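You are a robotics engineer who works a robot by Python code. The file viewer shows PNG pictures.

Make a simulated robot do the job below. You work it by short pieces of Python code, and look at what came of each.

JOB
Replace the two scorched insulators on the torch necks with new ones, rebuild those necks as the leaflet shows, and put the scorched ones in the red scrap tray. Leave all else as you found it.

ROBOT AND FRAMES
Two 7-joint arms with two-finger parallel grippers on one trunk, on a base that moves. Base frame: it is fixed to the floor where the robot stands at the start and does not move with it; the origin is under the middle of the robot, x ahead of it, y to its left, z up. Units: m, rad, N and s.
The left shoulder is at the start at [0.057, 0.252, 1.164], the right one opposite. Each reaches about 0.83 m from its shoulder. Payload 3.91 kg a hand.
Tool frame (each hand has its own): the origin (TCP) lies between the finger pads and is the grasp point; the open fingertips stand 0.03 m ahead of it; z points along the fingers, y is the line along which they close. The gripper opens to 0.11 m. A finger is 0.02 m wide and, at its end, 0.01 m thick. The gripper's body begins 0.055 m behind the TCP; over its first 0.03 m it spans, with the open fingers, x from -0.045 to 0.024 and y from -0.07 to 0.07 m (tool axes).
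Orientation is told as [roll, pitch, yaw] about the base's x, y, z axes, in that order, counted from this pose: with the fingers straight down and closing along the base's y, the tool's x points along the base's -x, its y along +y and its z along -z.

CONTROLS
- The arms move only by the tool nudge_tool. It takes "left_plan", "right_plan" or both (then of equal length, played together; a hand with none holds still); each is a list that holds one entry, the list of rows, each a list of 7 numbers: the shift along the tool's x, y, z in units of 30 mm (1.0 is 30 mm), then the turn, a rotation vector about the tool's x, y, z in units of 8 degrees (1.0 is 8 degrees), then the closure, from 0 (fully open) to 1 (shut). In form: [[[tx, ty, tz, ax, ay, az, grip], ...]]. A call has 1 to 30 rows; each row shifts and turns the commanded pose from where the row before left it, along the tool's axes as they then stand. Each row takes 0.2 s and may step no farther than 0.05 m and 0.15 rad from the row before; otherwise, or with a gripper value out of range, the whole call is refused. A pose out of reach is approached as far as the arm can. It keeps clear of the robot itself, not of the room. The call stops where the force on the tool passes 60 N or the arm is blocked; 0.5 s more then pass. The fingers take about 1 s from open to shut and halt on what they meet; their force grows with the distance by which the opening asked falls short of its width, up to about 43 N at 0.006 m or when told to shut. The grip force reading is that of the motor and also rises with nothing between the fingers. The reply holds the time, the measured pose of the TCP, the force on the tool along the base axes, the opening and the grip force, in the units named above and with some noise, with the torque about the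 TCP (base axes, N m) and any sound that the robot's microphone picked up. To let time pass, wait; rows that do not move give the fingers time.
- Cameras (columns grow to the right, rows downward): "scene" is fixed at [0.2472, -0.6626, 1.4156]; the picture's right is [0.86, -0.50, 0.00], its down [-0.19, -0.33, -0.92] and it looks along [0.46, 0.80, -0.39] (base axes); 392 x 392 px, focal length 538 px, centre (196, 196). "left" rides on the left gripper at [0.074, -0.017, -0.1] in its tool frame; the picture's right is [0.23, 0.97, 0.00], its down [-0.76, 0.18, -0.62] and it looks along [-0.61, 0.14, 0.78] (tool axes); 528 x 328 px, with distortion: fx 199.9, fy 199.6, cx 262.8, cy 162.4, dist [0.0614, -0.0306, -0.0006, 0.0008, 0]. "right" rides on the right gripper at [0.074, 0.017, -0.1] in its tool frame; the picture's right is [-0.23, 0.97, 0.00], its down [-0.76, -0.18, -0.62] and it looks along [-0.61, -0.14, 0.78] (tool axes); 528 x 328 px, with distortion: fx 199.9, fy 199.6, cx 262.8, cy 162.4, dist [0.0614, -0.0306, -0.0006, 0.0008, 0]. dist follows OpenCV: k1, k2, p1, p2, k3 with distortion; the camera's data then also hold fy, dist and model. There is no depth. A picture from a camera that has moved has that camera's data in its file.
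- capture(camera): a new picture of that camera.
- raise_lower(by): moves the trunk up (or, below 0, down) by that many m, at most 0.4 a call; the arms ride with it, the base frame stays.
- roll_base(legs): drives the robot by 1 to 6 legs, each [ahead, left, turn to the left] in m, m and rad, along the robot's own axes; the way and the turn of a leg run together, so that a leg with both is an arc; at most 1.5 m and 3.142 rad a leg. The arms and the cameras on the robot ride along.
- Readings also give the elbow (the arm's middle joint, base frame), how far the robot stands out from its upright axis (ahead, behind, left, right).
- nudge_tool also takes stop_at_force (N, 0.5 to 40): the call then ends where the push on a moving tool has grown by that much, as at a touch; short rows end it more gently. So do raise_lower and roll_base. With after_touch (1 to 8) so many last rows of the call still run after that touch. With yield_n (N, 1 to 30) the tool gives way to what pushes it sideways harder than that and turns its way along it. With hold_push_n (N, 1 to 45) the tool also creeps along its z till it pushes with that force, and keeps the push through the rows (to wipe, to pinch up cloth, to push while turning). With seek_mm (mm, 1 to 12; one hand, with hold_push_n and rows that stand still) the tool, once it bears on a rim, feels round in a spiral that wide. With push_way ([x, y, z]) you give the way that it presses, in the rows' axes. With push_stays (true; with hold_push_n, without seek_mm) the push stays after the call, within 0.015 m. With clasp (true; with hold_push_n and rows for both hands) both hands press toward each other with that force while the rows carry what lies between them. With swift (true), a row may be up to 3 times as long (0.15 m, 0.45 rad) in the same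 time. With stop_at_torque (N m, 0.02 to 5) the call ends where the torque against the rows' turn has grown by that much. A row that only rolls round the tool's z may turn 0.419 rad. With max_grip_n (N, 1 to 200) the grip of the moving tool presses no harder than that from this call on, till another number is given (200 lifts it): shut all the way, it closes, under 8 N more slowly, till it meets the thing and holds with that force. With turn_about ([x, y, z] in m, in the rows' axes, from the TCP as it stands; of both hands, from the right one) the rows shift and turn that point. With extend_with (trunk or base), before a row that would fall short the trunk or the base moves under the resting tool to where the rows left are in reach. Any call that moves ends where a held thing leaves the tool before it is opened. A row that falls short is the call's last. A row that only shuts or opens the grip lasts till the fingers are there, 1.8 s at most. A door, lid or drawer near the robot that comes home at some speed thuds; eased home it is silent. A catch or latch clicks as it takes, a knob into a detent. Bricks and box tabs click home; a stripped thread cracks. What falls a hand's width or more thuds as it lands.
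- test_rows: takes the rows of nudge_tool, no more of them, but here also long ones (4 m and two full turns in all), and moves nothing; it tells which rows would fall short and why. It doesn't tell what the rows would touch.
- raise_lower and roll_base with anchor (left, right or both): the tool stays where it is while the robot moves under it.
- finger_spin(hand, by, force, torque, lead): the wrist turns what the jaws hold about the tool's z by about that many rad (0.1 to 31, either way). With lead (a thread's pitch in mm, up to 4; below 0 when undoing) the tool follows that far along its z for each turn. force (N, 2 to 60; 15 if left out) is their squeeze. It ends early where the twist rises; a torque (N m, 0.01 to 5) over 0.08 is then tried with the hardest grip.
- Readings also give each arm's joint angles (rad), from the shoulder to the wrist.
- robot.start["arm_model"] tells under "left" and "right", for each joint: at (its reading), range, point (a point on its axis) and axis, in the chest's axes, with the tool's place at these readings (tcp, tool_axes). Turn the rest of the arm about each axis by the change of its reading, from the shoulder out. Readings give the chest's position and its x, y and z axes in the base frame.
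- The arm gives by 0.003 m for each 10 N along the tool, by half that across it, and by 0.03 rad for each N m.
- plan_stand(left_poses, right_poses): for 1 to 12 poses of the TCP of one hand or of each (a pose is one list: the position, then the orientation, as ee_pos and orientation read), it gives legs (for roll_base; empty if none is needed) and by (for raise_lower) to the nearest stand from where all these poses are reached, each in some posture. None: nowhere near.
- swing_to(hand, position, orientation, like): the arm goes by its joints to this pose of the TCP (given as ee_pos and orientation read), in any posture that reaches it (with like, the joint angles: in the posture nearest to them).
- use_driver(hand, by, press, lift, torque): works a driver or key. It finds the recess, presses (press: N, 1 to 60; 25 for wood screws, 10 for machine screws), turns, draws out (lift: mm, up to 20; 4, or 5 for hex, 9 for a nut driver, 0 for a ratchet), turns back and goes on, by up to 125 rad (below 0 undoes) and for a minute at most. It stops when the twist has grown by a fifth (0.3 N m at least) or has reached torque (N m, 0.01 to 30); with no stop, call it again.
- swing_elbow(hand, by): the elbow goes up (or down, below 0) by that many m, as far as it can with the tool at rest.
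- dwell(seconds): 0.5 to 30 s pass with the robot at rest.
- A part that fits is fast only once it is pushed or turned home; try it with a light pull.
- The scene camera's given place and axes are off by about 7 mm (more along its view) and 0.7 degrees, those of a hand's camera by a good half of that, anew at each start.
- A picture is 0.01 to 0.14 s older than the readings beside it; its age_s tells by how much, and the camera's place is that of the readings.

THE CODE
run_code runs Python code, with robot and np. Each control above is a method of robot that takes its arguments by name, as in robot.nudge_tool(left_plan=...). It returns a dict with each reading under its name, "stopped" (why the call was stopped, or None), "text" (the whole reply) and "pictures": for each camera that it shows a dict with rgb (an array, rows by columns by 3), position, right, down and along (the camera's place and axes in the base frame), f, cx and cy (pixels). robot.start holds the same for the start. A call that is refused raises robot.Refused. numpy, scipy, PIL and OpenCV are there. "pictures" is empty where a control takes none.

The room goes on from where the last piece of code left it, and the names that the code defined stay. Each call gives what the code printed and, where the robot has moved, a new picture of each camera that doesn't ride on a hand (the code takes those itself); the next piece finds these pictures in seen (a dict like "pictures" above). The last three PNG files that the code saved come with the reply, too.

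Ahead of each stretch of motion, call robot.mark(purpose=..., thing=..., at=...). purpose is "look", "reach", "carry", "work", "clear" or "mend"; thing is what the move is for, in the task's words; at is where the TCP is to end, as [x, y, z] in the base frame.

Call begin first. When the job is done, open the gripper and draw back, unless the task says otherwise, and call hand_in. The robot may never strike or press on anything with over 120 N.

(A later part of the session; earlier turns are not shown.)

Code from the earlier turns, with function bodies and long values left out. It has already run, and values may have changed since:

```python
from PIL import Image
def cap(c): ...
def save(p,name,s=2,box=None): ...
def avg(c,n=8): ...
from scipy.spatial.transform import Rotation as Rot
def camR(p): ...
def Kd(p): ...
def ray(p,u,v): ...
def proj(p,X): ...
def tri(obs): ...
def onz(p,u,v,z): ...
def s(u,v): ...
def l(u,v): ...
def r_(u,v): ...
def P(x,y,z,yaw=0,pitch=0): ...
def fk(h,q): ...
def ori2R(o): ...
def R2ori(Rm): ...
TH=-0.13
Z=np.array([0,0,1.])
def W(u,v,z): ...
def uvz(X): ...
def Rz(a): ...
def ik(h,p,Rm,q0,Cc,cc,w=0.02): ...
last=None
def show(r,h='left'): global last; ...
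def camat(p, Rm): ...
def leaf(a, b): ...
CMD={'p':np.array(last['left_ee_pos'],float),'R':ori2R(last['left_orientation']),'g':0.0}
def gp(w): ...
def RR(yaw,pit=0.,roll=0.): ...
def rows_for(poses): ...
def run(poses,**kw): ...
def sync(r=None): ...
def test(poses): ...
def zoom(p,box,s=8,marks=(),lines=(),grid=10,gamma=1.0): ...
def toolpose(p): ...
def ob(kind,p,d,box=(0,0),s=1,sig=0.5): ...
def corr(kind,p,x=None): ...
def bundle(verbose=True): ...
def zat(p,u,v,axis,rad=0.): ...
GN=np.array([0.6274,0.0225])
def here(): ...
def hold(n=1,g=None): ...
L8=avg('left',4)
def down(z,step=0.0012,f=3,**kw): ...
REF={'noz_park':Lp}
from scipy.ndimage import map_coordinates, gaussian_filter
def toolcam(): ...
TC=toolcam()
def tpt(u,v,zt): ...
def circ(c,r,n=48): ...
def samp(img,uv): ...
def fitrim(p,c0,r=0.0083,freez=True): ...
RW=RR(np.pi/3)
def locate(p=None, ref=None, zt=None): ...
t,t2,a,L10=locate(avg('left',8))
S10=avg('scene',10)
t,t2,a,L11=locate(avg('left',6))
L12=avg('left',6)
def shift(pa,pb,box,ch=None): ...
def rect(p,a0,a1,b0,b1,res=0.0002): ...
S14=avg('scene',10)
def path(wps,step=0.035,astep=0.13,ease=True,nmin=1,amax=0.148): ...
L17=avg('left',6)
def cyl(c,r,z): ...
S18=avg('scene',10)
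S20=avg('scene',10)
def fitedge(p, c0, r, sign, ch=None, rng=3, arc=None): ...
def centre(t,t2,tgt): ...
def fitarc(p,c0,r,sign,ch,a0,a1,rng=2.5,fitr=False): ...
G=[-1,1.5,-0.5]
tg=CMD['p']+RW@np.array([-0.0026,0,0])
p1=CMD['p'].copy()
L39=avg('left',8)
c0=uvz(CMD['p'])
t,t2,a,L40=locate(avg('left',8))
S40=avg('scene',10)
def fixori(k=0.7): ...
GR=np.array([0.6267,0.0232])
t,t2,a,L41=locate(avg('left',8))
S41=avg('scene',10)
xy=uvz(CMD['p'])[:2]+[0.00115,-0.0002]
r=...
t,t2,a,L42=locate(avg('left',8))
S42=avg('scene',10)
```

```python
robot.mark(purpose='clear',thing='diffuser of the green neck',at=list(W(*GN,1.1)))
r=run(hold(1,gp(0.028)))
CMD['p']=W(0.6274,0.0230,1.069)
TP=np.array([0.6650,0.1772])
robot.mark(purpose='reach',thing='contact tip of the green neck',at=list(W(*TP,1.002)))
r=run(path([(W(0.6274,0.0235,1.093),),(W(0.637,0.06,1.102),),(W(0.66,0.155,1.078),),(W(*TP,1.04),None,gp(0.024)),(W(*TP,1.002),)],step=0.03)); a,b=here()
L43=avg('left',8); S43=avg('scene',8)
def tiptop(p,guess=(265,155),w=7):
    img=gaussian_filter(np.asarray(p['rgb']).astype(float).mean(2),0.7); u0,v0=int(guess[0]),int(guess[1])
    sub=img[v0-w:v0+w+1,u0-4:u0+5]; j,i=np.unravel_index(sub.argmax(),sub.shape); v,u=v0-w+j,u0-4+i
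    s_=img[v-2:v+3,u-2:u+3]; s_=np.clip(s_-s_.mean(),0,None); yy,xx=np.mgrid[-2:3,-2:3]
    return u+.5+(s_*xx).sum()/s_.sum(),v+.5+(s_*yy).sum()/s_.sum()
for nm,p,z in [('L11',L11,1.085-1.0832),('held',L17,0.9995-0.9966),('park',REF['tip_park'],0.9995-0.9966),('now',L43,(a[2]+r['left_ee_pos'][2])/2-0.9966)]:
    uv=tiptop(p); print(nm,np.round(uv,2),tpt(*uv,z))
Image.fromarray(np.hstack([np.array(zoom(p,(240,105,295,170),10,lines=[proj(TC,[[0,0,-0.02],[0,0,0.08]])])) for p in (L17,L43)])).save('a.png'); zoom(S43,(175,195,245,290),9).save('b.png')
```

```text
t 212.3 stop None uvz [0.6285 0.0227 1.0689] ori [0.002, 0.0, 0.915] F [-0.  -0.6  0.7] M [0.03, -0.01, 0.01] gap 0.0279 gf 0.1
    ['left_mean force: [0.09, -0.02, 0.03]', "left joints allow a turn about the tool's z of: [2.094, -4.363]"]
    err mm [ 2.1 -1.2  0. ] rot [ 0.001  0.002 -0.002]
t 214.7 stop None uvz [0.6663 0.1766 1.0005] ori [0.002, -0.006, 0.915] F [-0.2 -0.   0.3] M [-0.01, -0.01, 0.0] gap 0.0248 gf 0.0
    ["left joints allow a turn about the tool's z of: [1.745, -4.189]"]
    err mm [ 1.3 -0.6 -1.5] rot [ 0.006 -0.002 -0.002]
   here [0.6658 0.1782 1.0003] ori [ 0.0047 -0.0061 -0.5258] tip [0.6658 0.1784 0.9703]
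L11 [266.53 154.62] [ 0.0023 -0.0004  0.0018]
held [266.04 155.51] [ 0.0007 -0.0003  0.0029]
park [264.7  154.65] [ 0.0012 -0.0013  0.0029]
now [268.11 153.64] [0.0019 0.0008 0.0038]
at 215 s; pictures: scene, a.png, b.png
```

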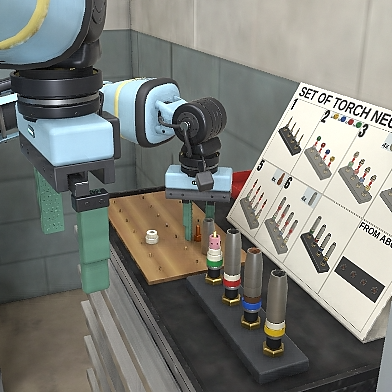

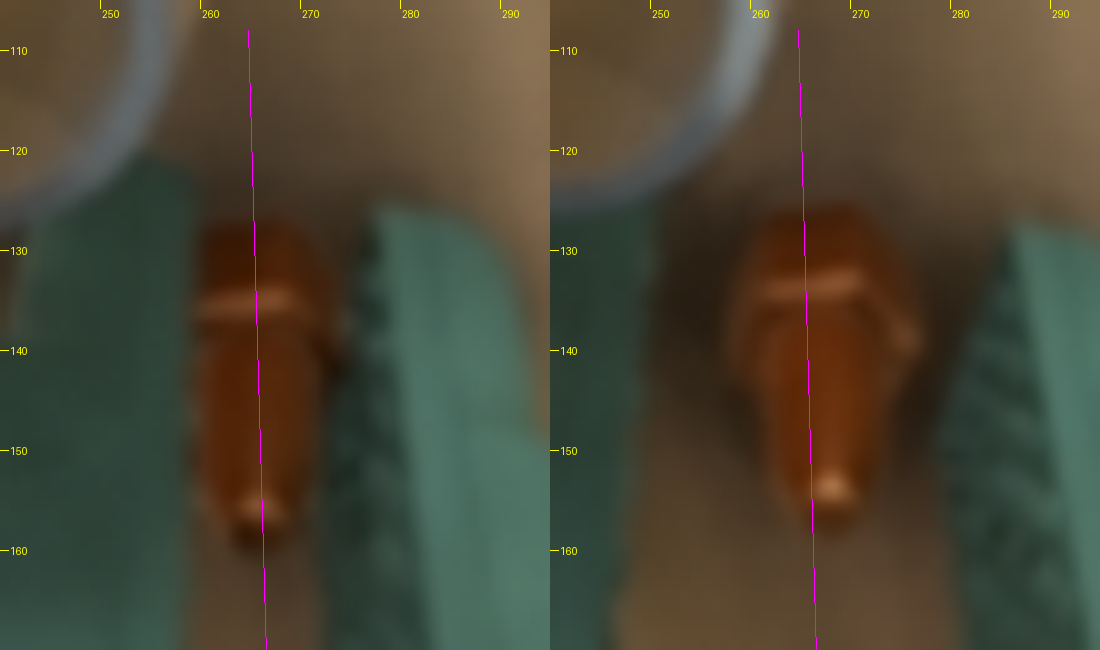

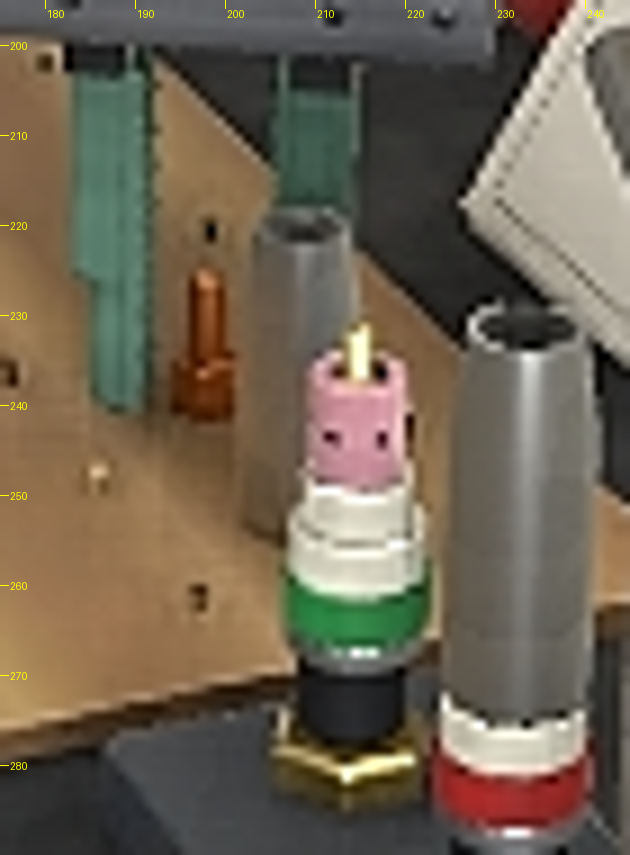

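```python
tg=CMD['p']+RW@np.array([0.0009,0.0010,-0.001])
r=run([(tg,RW,gp(0.020))]*2+[(tg,RW,1.0)]*4,max_grip_n=16); a,b=here()
zg=(a[2]+r['left_ee_pos'][2])/2; print('grip z',zg)
L44=avg('left',8); uv=tiptop(L44); print(uv,tpt(*uv,zg-0.9966))
robot.mark(purpose='carry',thing='contact tip of the green neck',at=list(W(*GN,1.092)))
c0=uvz(CMD['p'])
r=run(path([(W(c0[0],c0[1],1.045),),(W(0.66,0.155,1.085),),(W(0.635,0.055,1.108),),(W(*GN,1.102),)],step=0.03))
t,t2,a,L45=locate(avg('left',8)); S45=avg('scene',10)
uv=tiptop(L45); print(uv,tpt(*uv,zg-0.9966))
print('ring',fitarc(L45,[0,0,(t[2]+t2[2])/2-1.0085],0.012,-1,G,-70,70))
zoom(L45,(230,70,300,170),10,gamma=0.8,lines=[proj(TC,[[0,0,-0.02],[0,0,0.08]])]).save('a.png')
zoom(S45,(195,195,235,260),16,grid=5).save('b.png')
```

```text
t 216.7 stop None uvz [0.6659 0.1775 1.0025] ori [0.0, -0.005, 0.917] F [-0.8  0.8  0.2] M [0.02, 0.01, 0.01] gap 0.0124 gf 14.4
    ['left_mean force: [0.0, 0.19, 0.13]', "left joints allow a turn about the tool's z of: [1.745, -4.189]"]
    err mm [ 2.2  0.6 -0.5] rot [ 0.004 -0.003 -0.   ]
   here [0.6634 0.1779 1.0025] ori [ 0.0014 -0.0062 -0.5246] tip [0.6635 0.1781 0.9725]
grip z 1.0024900136758417
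(np.float64(266.19098790803173), np.float64(152.01374096764988)) [ 0.0014 -0.0003  0.0059]
t 218.9 stop None uvz [0.627  0.0228 1.1014] ori [0.003, -0.008, 0.914] F [-0.7  0.  -0.3] M [0.04, -0.02, 0.01] gap 0.0124 gf 14.2
    ["left joints allow a turn about the tool's z of: [2.094, -4.363]"]
    err mm [-0.4  0.3 -0.6] rot [ 0.008 -0.002 -0.003]
   rim says TCP [0.627  0.0227 1.1025] [0.6271 0.0228 1.1019] score 178 | pose [0.6272 0.0234 1.1019] | cmd [0.6274 0.0225 1.102 ] tilt [1.4 7.8]
(np.float64(266.2446726194257), np.float64(152.333068748811)) [ 0.0012 -0.0002  0.0059]
ring (array([0.0012, 0.    , 0.0937]), 0.012, np.float64(5.27011063157944))
at 219 s; pictures: scene, a.png, b.png
```

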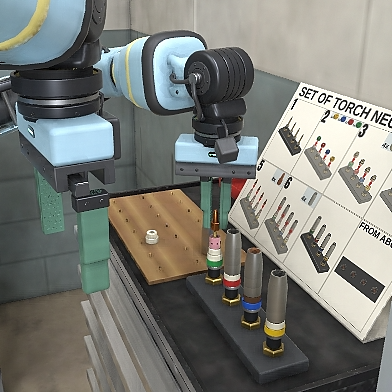

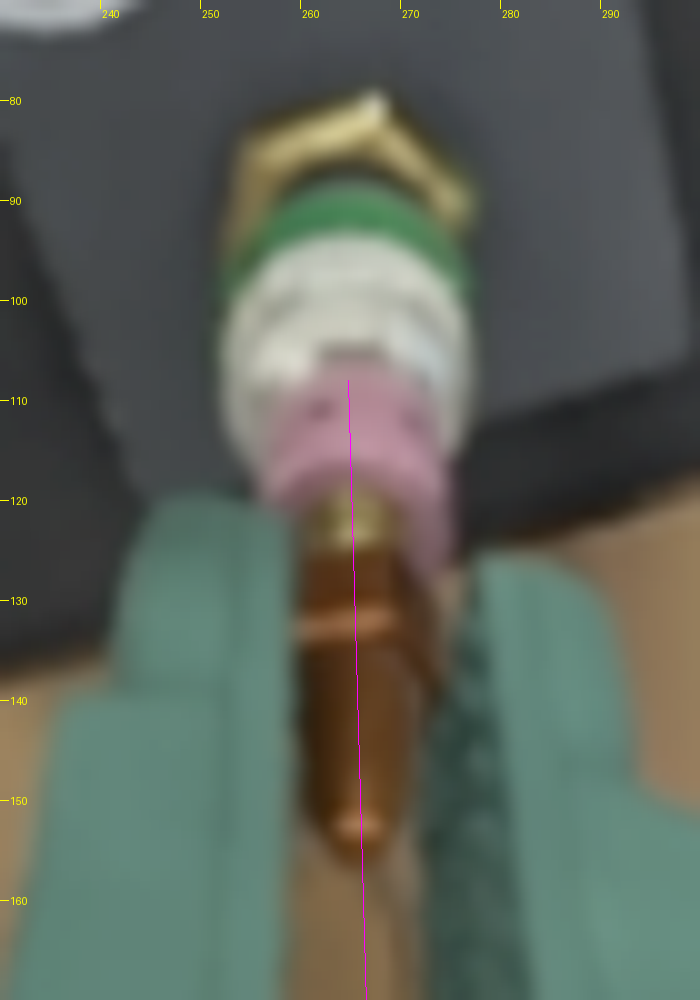

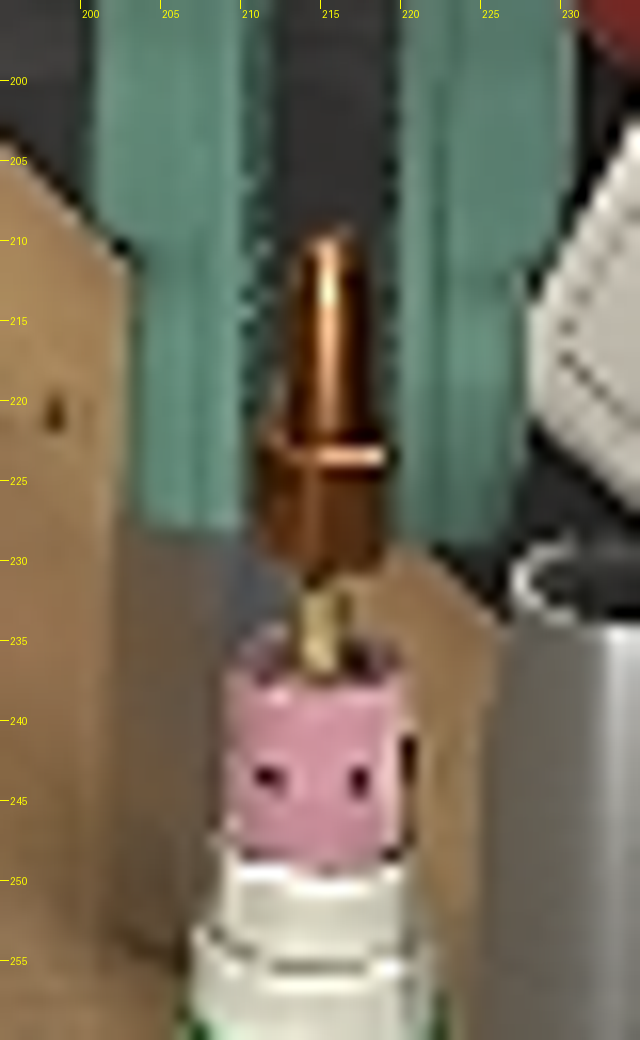

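```python
def stud_xy(p,z,zs=1.06,ch=None):
    c,_,_=fitarc(p,[0,0,z-1.0085],0.012,-1,G if ch is None else ch,-70,70); b=toolpose(p)[1]
    up=b.T@Z; return (c+up*(zs-1.0085))[:2]
for nm,p,z,zt in [('L10',L10,1.0851,1.0851-1.0832),('L11',L11,1.0852,1.0852-1.0832),('L12',L12,1.0856,1.0856-1.0832),('L45',L45,1.102,0.0059)]:
    s_=stud_xy(p,z); h=tpt(*tiptop(p),zt)[:2]; print(nm,(s_*1000).round(2),(h*1000).round(2),((h-s_)*1000).round(2))
Image.fromarray(np.hstack([np.array(zoom(p,(250,115,282,165),16,gamma=0.8,lines=[proj(TC,circ([0,0,zb],0.0062)),proj(TC,circ([0,0,zb-0.0117],0.0062)),proj(TC,circ([0,0,zb-0.029],0.0027))])) for p,zb in ((L11,1.0852-1.0526),(L45,0.0365))])).save('a.png')
```

```text
L10 [1.17 0.65] [2.09 0.09] [ 0.91 -0.56]
L11 [1.11 0.38] [ 2.14 -0.35] [ 1.03 -0.73]
L12 [1.16 0.33] [ 2.18 -0.31] [ 1.02 -0.64]
L45 [0.85 0.16] [ 1.17 -0.23] [ 0.31 -0.39]
at 219 s; pictures: a.png
```

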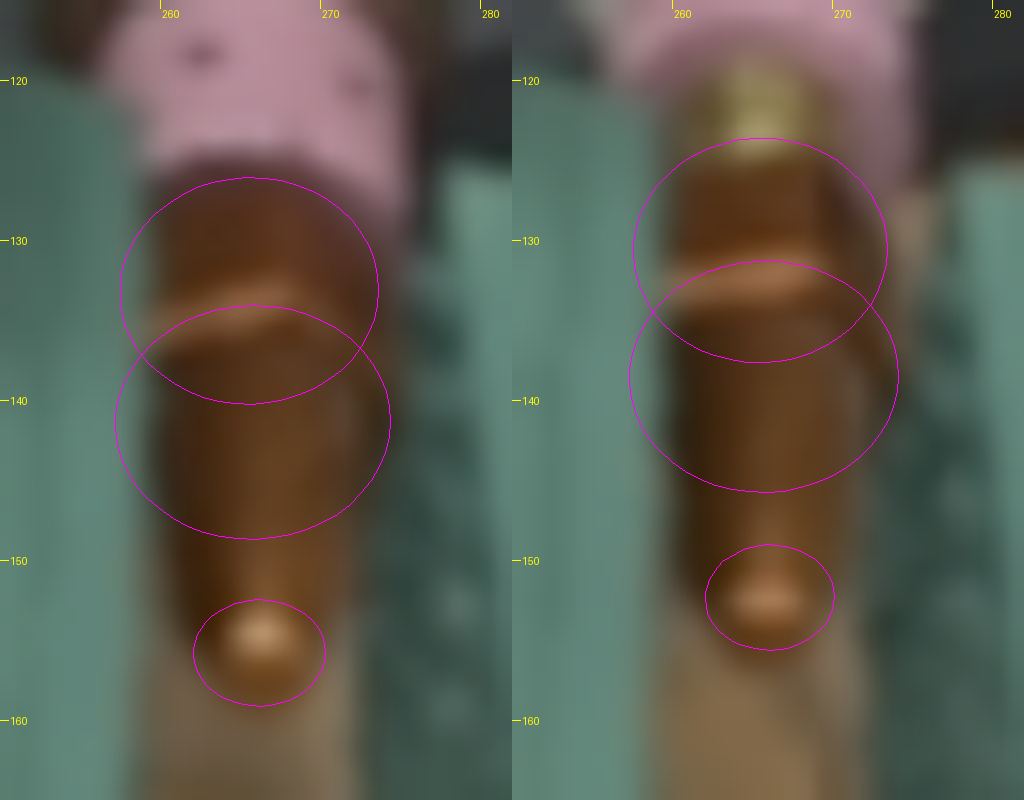

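```python
p1=CMD['p']+RW@np.array([0.0003,-0.0001,0.0015])
xy=uvz(p1)[:2]
r=run([(p1,RW,1.0)]+[(W(*xy,z),RW,1.0) for z in np.arange(1.099,1.0885,-0.0012)],stop_at_force=5)
if r['stopped']: CMD['p'][2]=r['left_ee_pos'][2]
t,t2,a,L46=locate(avg('left',8)); S46=avg('scene',10)
print(tiptop(L46),stud_xy(L46,(t[2]+t2[2])/2))
zoom(L46,(230,70,300,170),10,gamma=0.8).save('a.png')
Image.fromarray(np.hstack([np.array(zoom(p,(200,205,230,260),16,grid=5)) for p in (S10,S14,S46)])).save('b.png')
```

```text
t 221.5 stop stopped in row 10 (left hand): the force on the tool changed by as much as was asked; the commanded pose now lies on the row's line, as far along as the tool got uvz [0.6277 0.0227 1.0921] ori [0.0, -0.005, 0.915] F [ 0.4 -0.7 -0.5] M [0.02, 0.01, -0.04] gap 0.0124 gf 14.1
    ["left joints allow a turn about the tool's z of: [2.094, -4.363]", "stopped in row 10 (left hand): the force on the tool changed by as much as was asked; the commanded pose now lies on the row's line, as far along as the tool got"]
    err mm [0.3 0.5 2.7] rot [ 0.004 -0.003 -0.002]
   rim says TCP [0.6265 0.0226 1.0931] [0.6265 0.0226 1.093 ] score 183 | pose [0.6269 0.0236 1.093 ] | cmd [0.6273 0.0222 1.0921] tilt [0.6 6.4]
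(np.float64(266.1414371229041), np.float64(151.90342527382313)) [0.0003 0.0002]
at 222 s; pictures: scene, a.png, b.png
```

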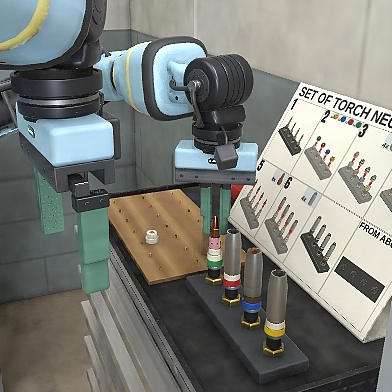

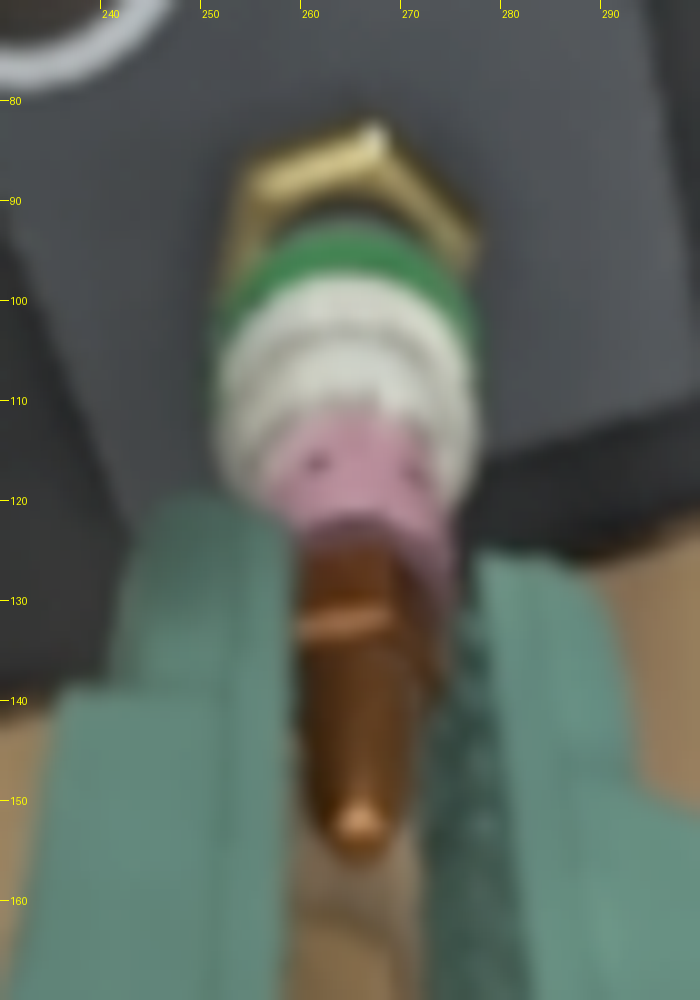

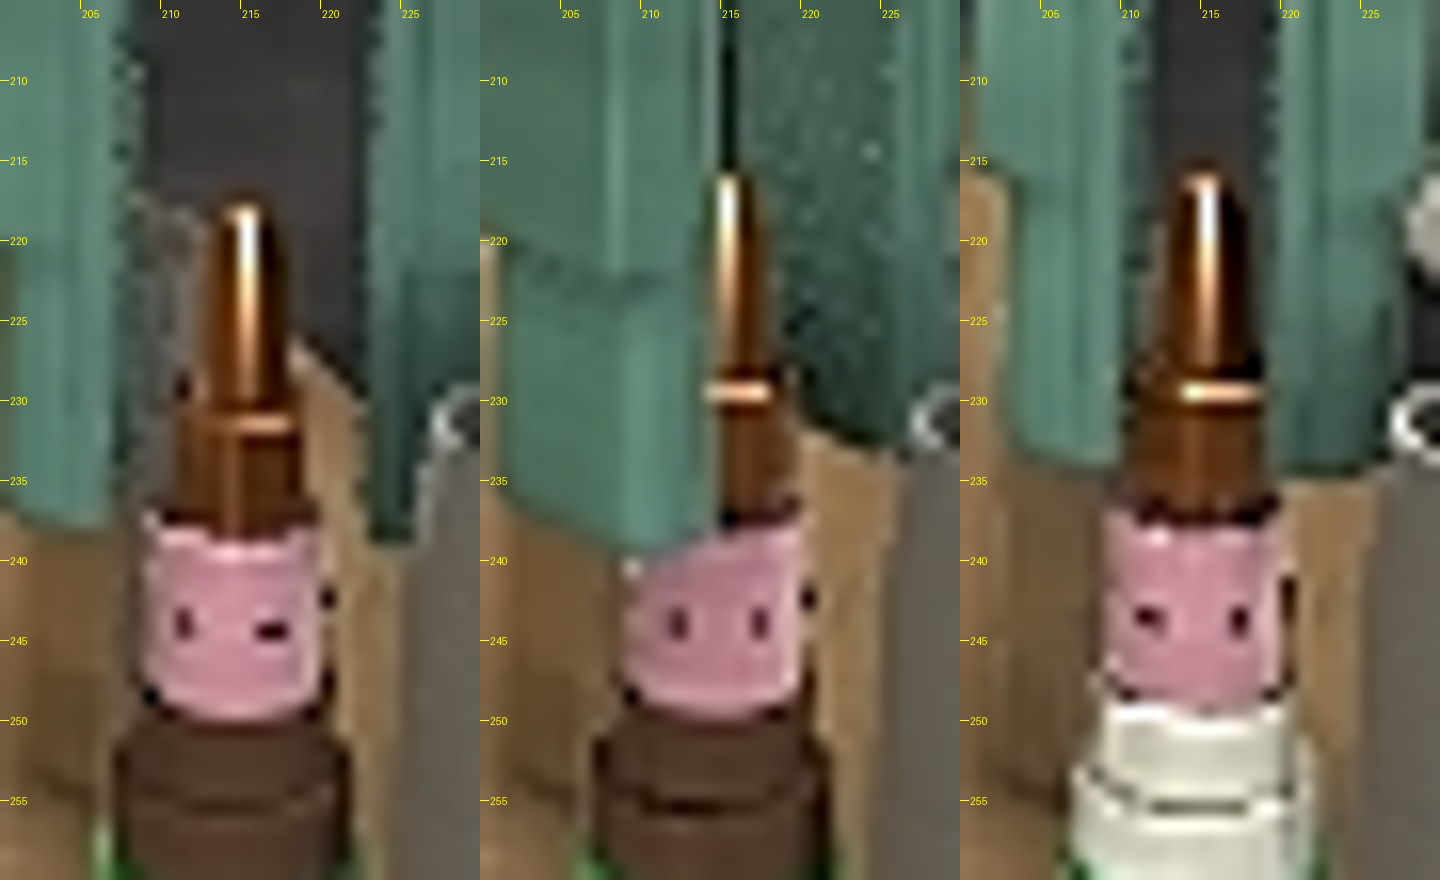

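```python
robot.mark(purpose='work',thing='contact tip of the green neck',at=list(W(*GN,1.089)))
r=robot.finger_spin(hand='left',by=30,force=15,torque=0.2,lead=1.0)
print(r['text'].split('chest axes')[1]); show(r); print(r['left_joint angles'])
L47=avg('left',6);S47=avg('scene',10); zoom(L47,(200,40,340,180),6,gamma=0.7).save('a.png')
Image.fromarray(np.hstack([np.array(zoom(p,(200,205,230,260),16,grid=5)) for p in (S10,S46,S47)])).save('b.png')
```

```text
: [[0.9077, -0.107, -0.4058], [0.1171, 0.9931, 0.0], [0.403, -0.0475, 0.914]]
fingers rolled: 20.595
strokes: 8
t 284.0 stop None uvz [0.6284 0.0223 1.0896] ori [-0.014, -0.001, -0.843] F [-0.4  0.3  0.3] M [-0.01, -0.02, 0.02] gap 0.0214 gf 0.1
[2.021, 0.239, -1.269, 1.513, -1.545, 1.874, -2.581]
at 284 s; pictures: scene, a.png, b.png
```

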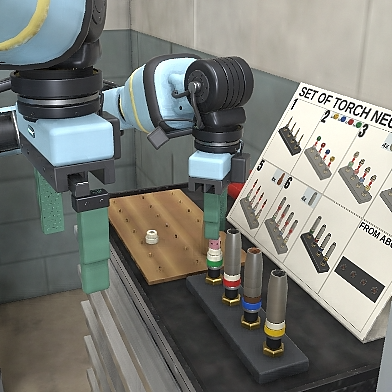

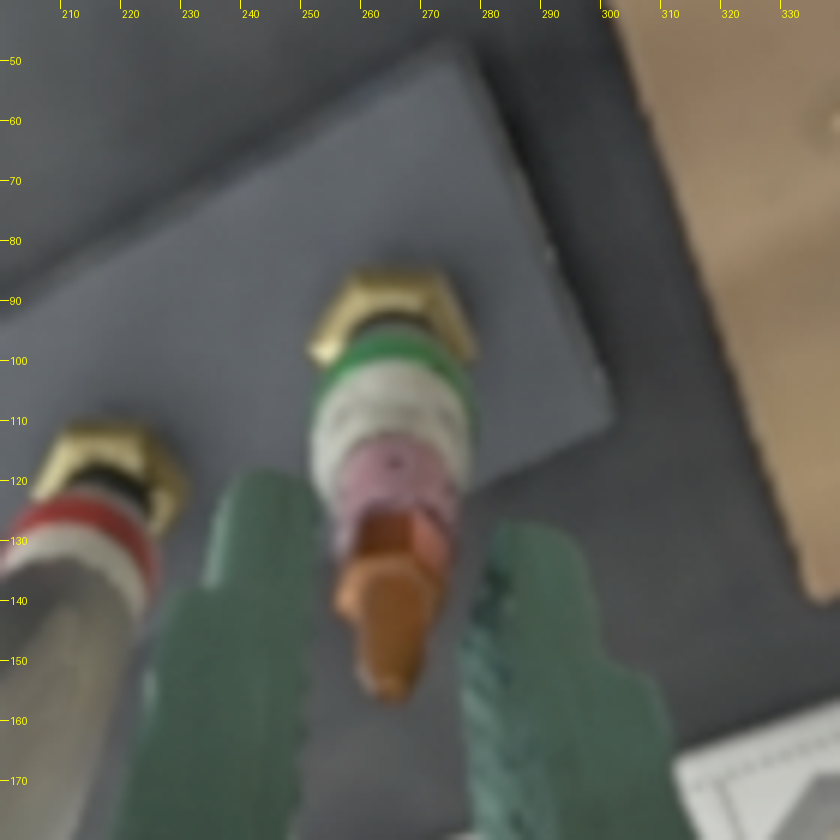

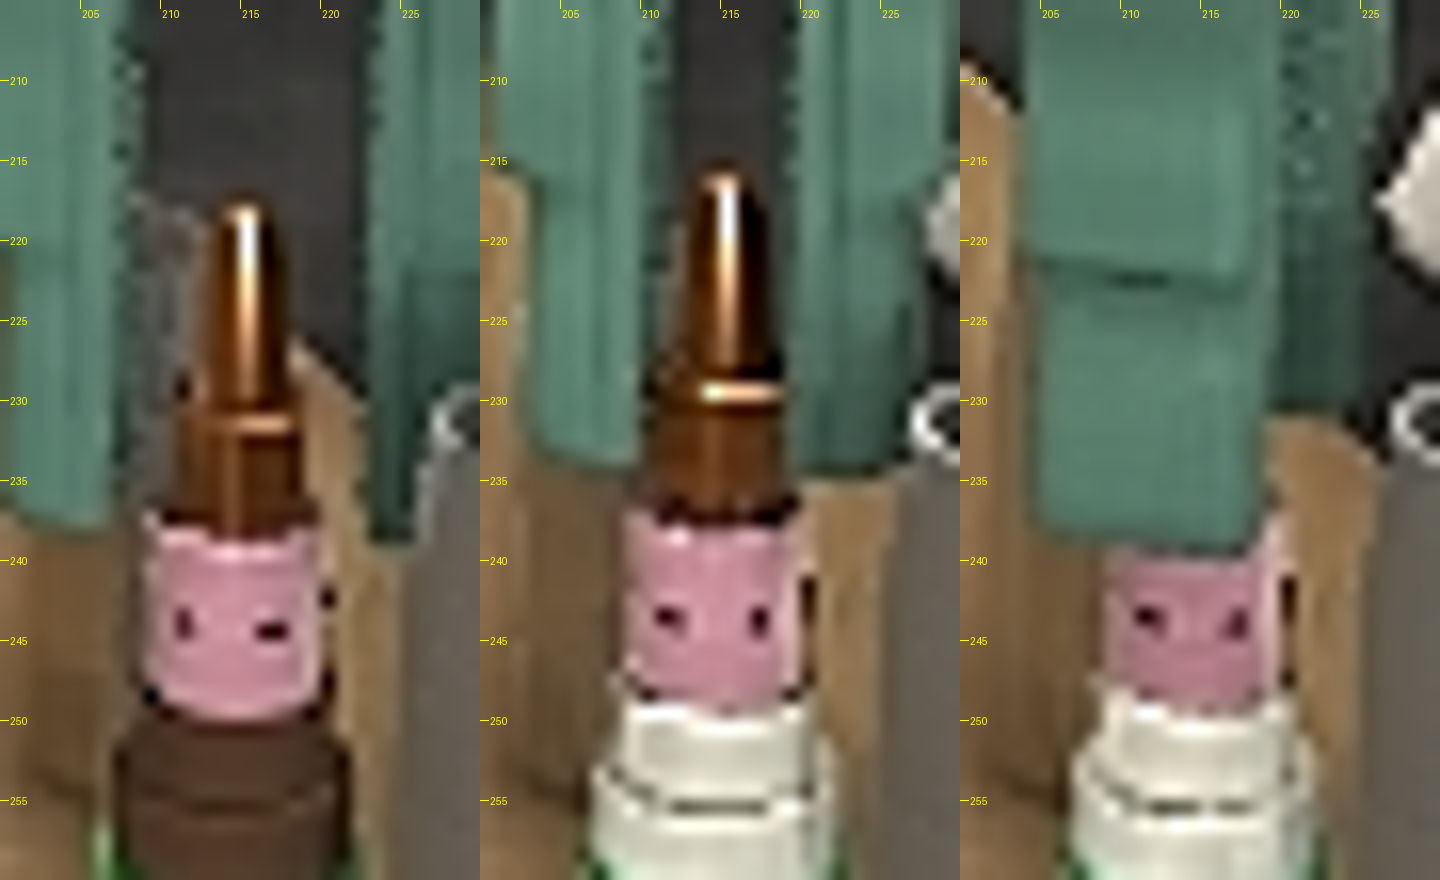

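```python
r=robot.finger_spin(hand='left',by=10,force=15,torque=0.2,lead=1.0)
print(r['text'].split('chest axes')[1]); show(r); print(r['left_joint angles'])
L48=avg('left',6);S48=avg('scene',10); zoom(L48,(200,40,340,180),6,gamma=0.7).save('a.png')
Image.fromarray(np.hstack([np.array(zoom(p,(200,205,230,260),16,grid=5)) for p in (S10,S46,S48)])).save('b.png')
```

```text
: [[0.9077, -0.107, -0.4058], [0.1171, 0.9931, 0.0], [0.403, -0.0475, 0.914]]
fingers rolled: 10.001
strokes: 6
t 335.4 stop None uvz [0.6275 0.022  1.088 ] ori [0.008, 0.013, 1.731] F [ 0.8 -1.1 -0.1] M [-0.01, 0.01, 0.0] gap 0.0211 gf 0.1
[2.023, 0.244, -1.274, 1.52, -1.545, 1.864, -0.009]
at 335 s; pictures: scene, a.png, b.png
```

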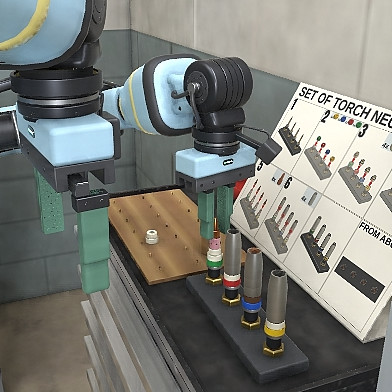

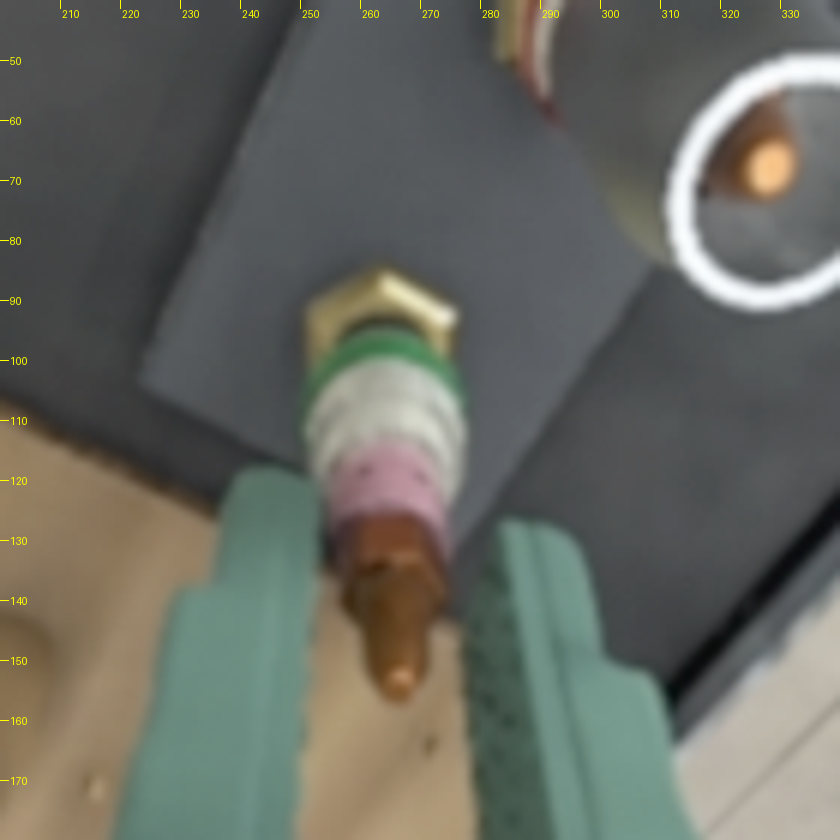

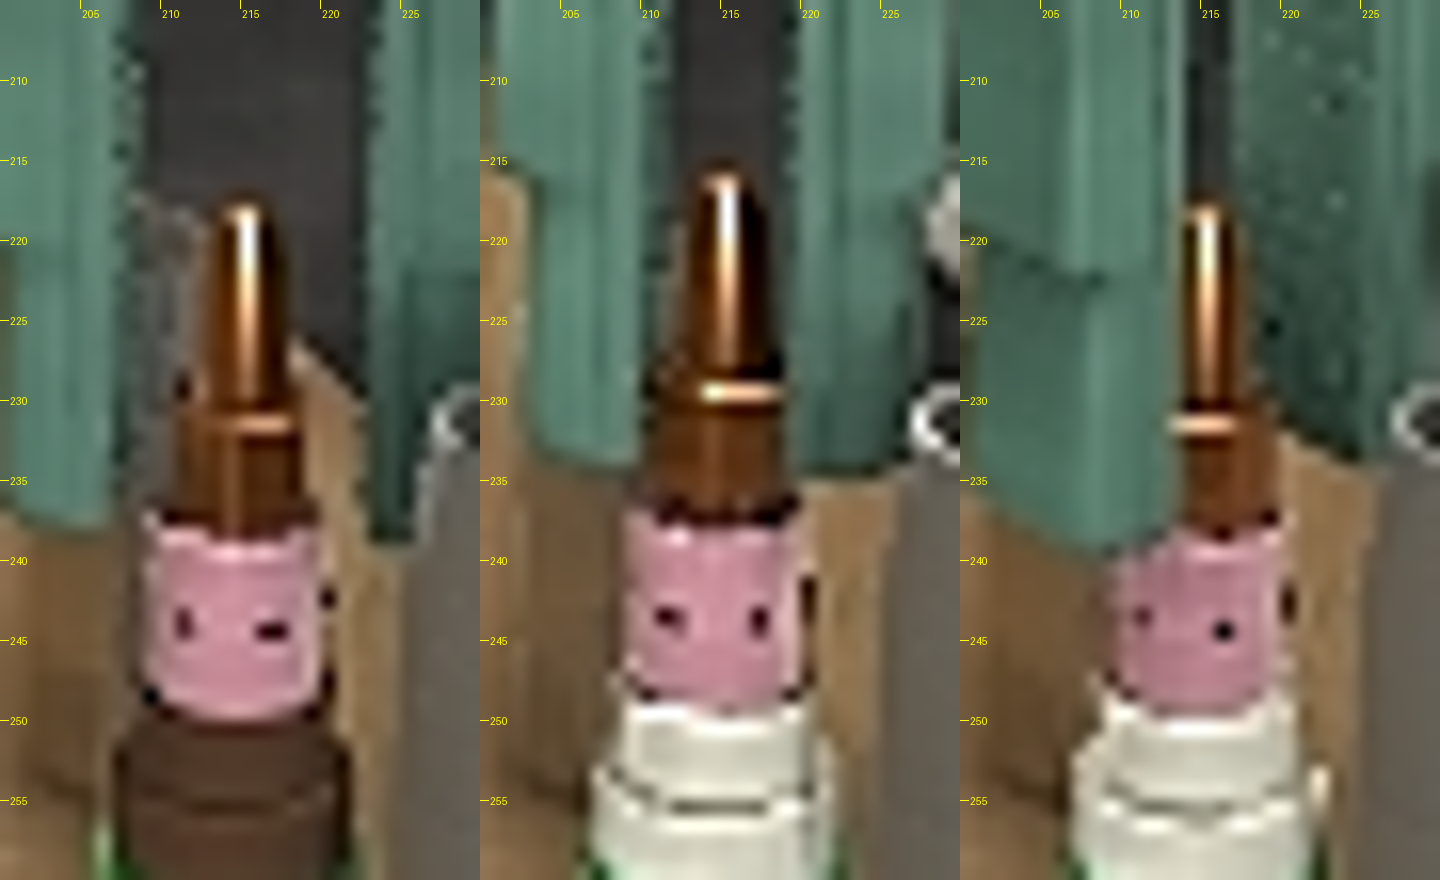

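```python
t,t2,a,_=locate(L48)
sync(); CMD['g']=gp(0.021); CMD['p']=W(*((t+t2+a+uvz(CMD['p']))/4))
y0=last['left_orientation'][2]-TH
r=run(hold(4,1.0),max_grip_n=40)
m0=r['left_moment']; La=avg('left',6); Sa=avg('scene',8)
R_=CMD['R']
ps=[(CMD['p'].copy(),R_@Rz(0.04*(i+1)),1.0) for i in range(8)]
r=run(ps,stop_at_torque=0.12); print(r['text'].split('chest axes')[1])
Lb=avg('left',6); Sb=avg('scene',8)
Image.fromarray(np.hstack([np.array(zoom(p,(245,105,290,165),14,gamma=0.7)) for p in (La,Lb)])).save('a.png')
Image.fromarray(np.hstack([np.array(zoom(p,(200,205,230,260),16,grid=5)) for p in (Sa,Sb)])).save('b.png')
```

```text
rim says TCP [0.6274 0.0228 1.0888] [0.6275 0.0228 1.0888] score 229 | pose [0.6271 0.0233 1.0888] | cmd [0.6273 0.0222 1.0921] tilt [ -6.1 -14.1]
t 336.6 stop None uvz [0.6275 0.022  1.088 ] ori [0.007, 0.013, 1.731] F [-0.4 -0.5  0.3] M [-0.01, 0.0, 0.02] gap 0.0128 gf 43.3
    ['left_mean force: [-0.14, -0.04, 0.07]', "left joints allow a turn about the tool's z of: [2.967, -2.967]"]
    err mm [ 0.2 -0.7 -0.6] rot [ 0.    -0.001  0.   ]
t 337.5 stop stopped in row 3 (left hand): the torque grew by the amount asked; the commanded pose is now the measured one uvz [0.6273 0.0221 1.088 ] ori [0.002, 0.019, 1.703] F [ 0.  -0.2 -0.1] M [0.01, -0.07, -0.03] gap 0.0128 gf 42.8
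    ["left joints allow a turn about the tool's z of: [2.967, -2.967]", 'stopped in row 3 (left hand): the torque grew by the amount asked; the commanded pose is now the measured one']
    err mm [-0.1 -0.6 -0.6] rot [-0.004 -0.001  0.292]
: [[0.9059, -0.1068, -0.4098], [0.1171, 0.9931, 0.0], [0.4069, -0.048, 0.9122]]
stopped in row 3 (left hand): the torque grew by the amount asked; the commanded pose is now the measured one
at 337 s; pictures: scene, a.png, b.png
```

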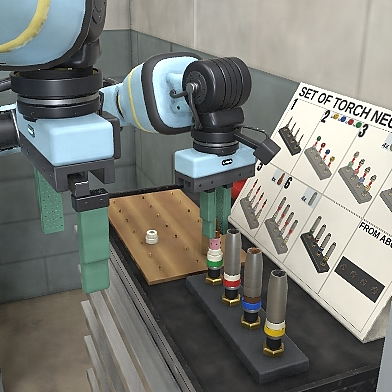

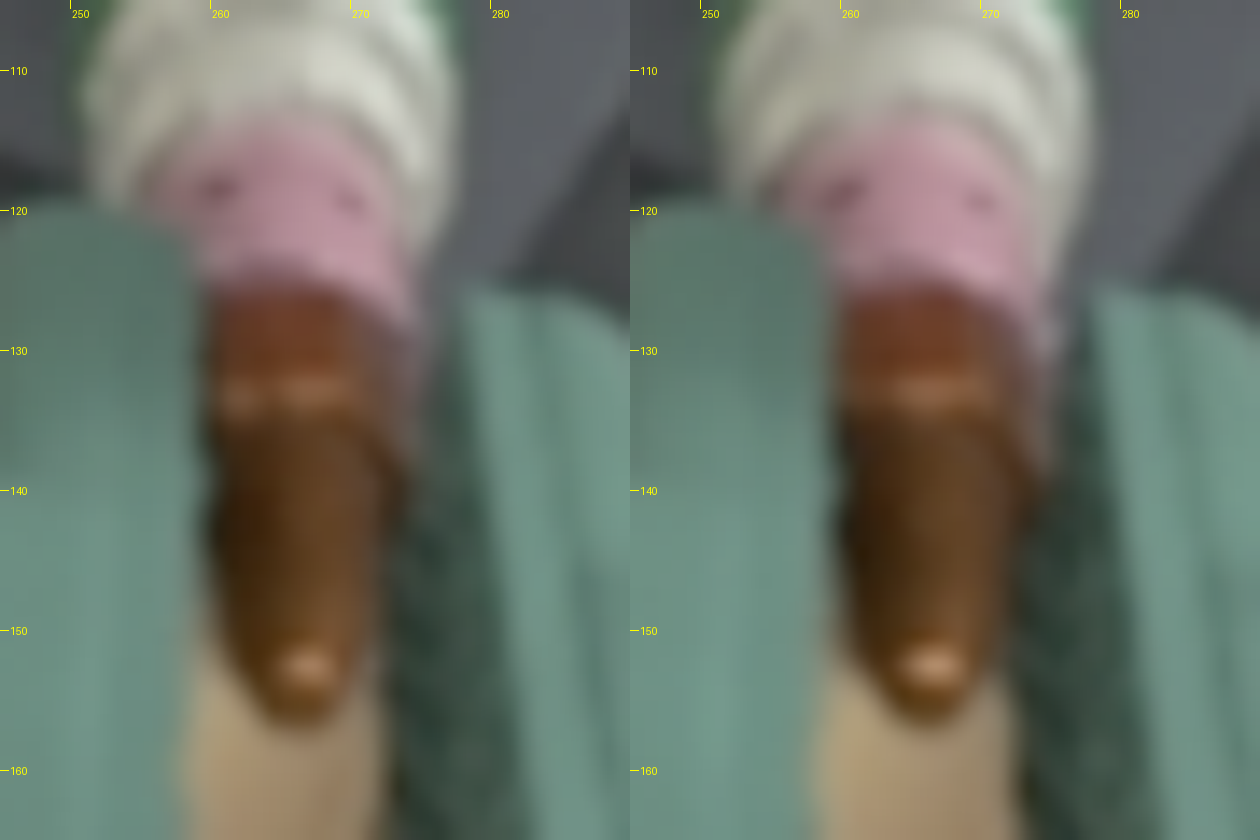

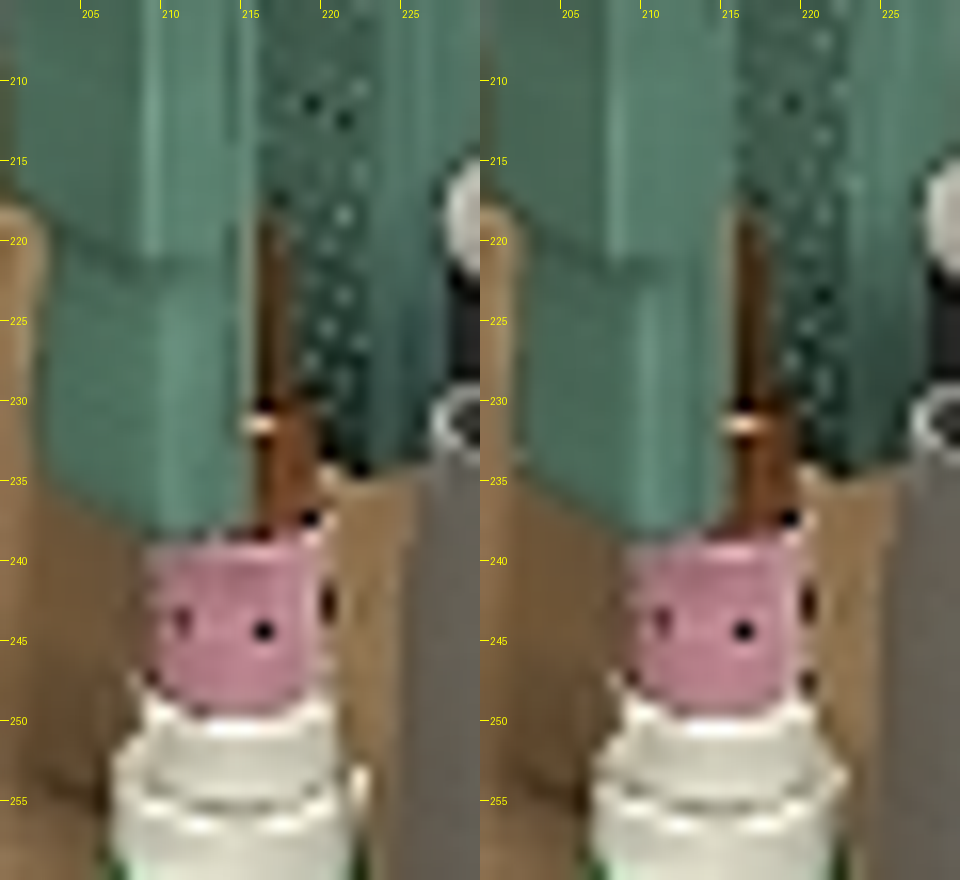

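```python
sync(); CMD['p']=W(0.6274,0.0226,1.0884); fixori(0.5)
robot.mark(purpose='clear',thing='contact tip of the green neck',at=list(W(0.62,0.055,1.098)))
r=run(hold(1,gp(0.036)),max_grip_n=20)
NP=np.array([0.6625,0.1274])
robot.mark(purpose='reach',thing='nozzle of the green neck',at=list(W(*NP,1.012)))
r=run(path([(W(0.622,0.052,1.098),RR(1.78)),(W(0.648,0.112,1.092),RR(1.25)),(W(*NP,1.066),RW),(W(*NP,1.013),)],step=0.025)); a,b=here()
L49=avg('left',8); S49=avg('scene',8)
def rimtop(p,zt,rng=4):
    return fitedge(p,[0,0,zt],0.0093,-1,ch=[-1,0,1.3],rng=rng)
zz=(a[2]+r['left_ee_pos'][2])/2
for nm,p,zt in [('L8',L8,-0.0168),('park',REF['noz_park'],-0.0168),('now',L49,zz-1.0286)]: print(nm,rimtop(p,zt))
c,_=rimtop(L49,zz-1.0286)
zoom(L49,(225,100,305,200),9,gamma=0.8,lines=[proj(TC,[[0,0,-0.02],[0,0,0.08]]),proj(TC,circ(c,0.0093))]).save('a.png'); zoom(S49,(175,185,245,290),9).save('b.png')
```

```text
t 338.0 stop None uvz [0.6274 0.022  1.088 ] ori [0.004, 0.015, 1.703] F [-1.  -0.3  0.2] M [0.01, -0.01, 0.0] gap 0.0356 gf 0.0
    ['left_mean force: [-0.26, 0.12, -0.02]', "left joints allow a turn about the tool's z of: [2.967, -2.967]"]
    err mm [ 0.  -0.6 -0.4] rot [ 0.004  0.002 -0.   ]
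t 340.6 stop None uvz [0.6621 0.128  1.0124] ori [0.006, 0.001, 0.919] F [ 0.1 -0.2  0.7] M [0.02, -0.02, 0.04] gap 0.0356 gf 0.1
    ["left joints allow a turn about the tool's z of: [1.92, -4.014]"]
    err mm [-0.4  0.6 -0.6] rot [0.003 0.005 0.002]
   here [0.6624 0.1288 1.0137] ori [ 0.0072 -0.0018 -0.5201] tip [0.6623 0.129  0.9837]
L8 (array([-0.0008,  0.    , -0.0168]), np.float64(3.8776383922895565))
park (array([-0.0004, -0.0005, -0.0168]), np.float64(4.68989442342121))
now (array([-0.001 , -0.0019, -0.0156]), np.float64(4.447575683986735))
at 341 s; pictures: scene, a.png, b.png
```

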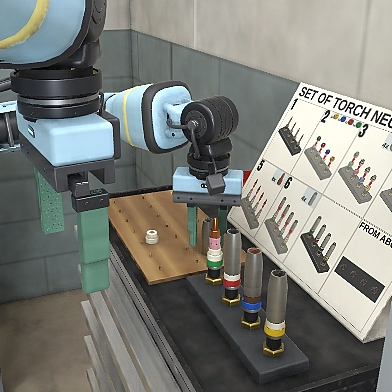

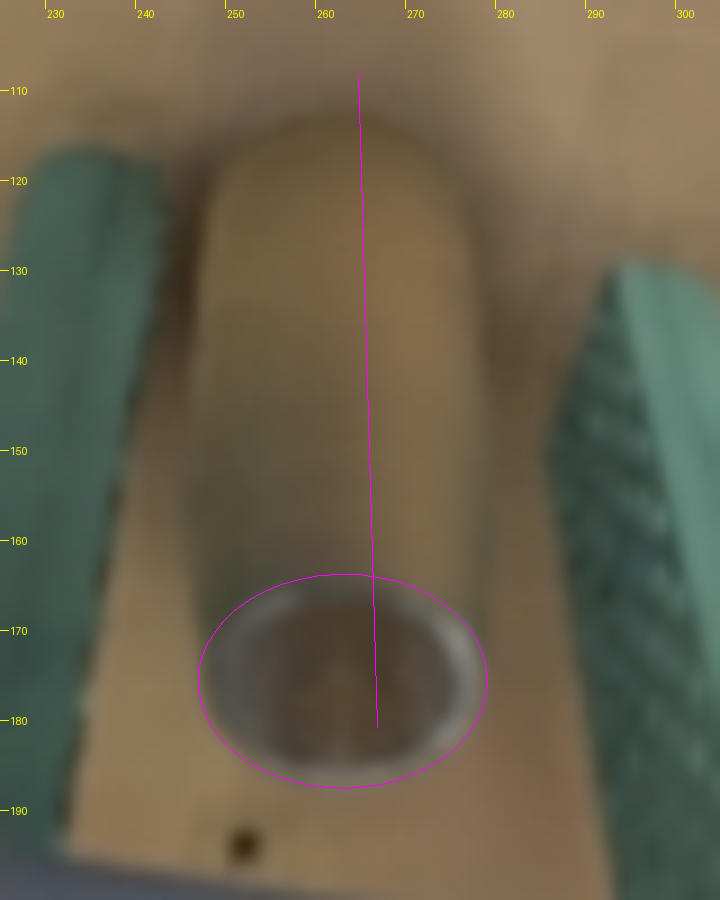

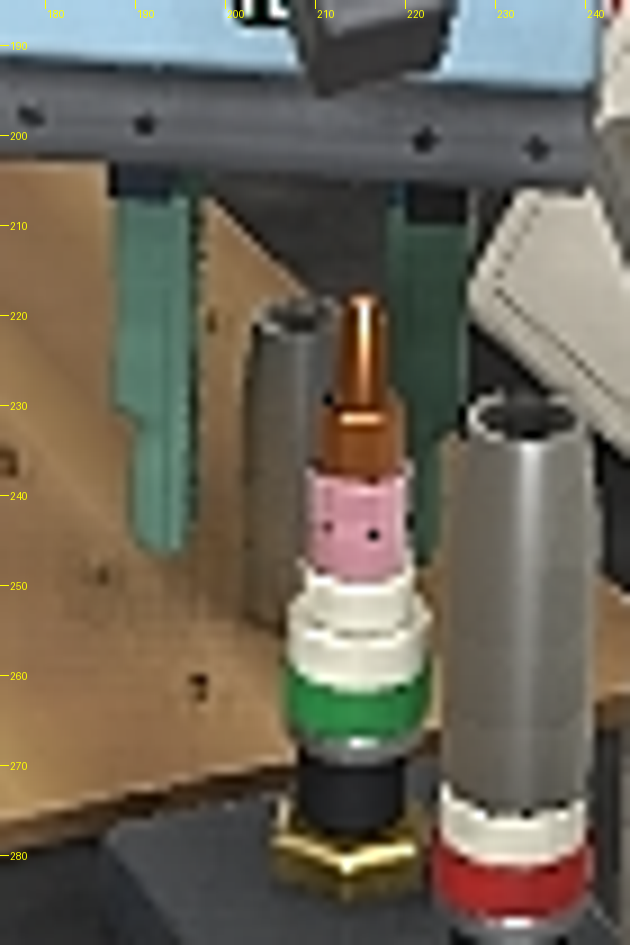

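```python
fixori(0.5)
tg=CMD['p']+RW@np.array([-0.0002,-0.0017,0.0])
r=run([(tg,RW,gp(0.031))]*2+[(tg,RW,1.0)]*4,max_grip_n=25); a,b=here()
zg=(a[2]+r['left_ee_pos'][2])/2; print('grip z',zg)
L50=avg('left',8); print(rimtop(L50,zg-1.0286))
robot.mark(purpose='carry',thing='nozzle of the green neck',at=list(W(*GN,1.073)))
c0=uvz(CMD['p'])
r=run(path([(W(c0[0],c0[1],1.06),),(W(0.652,0.10,1.125),),(W(0.634,0.045,1.146),),(W(*GN,1.138),)],step=0.03))
t,t2,a,L51=locate(avg('left',8)); S51=avg('scene',10)
print('stud',stud_xy(L51,(t[2]+t2[2])/2,1.04))
zoom(L51,(230,60,300,195),7,gamma=0.8,lines=[proj(TC,[[0,0,-0.02],[0,0,0.12]])]).save('a.png')
zoom(S51,(190,160,240,275),9,grid=5).save('b.png')
```

```text
t 342.1 stop None uvz [0.6638 0.1271 1.0128] ori [0.001, 0.0, 0.918] F [-0.2 -0.5 -0.1] M [-0.01, -0.01, 0.02] gap 0.0229 gf 24.8
    ['left_mean force: [-0.19, -0.11, 0.06]', "left joints allow a turn about the tool's z of: [1.92, -4.014]"]
    err mm [-0.3  0.4 -0.2] rot [0.001 0.001 0.001]
   here [0.6621 0.127  1.0129] ori [ 0.0009 -0.0028 -0.5201] tip [0.6622 0.1271 0.9829]
grip z 1.0128621094938945
(array([-0.0007, -0.0001, -0.0157]), np.float64(3.3014145829460517))
t 344.2 stop None uvz [0.6258 0.0243 1.1373] ori [0.001, 0.0, 0.918] F [-1.2 -0.8 -0.4] M [-0.04, -0.01, -0.01] gap 0.0229 gf 25.5
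    ["left joints allow a turn about the tool's z of: [2.094, -4.363]"]
    err mm [-1.6  1.8 -0.7] rot [0.001 0.001 0.001]
   rim says TCP [0.6268 0.0237 1.139 ] [0.6271 0.0239 1.1367] score 179 | pose [0.6275 0.0236 1.1367] | cmd [0.6274 0.0225 1.138 ] tilt [-0.5  2.8]
stud [ 0.0019 -0.0008]
at 344 s; pictures: scene, a.png, b.png
```

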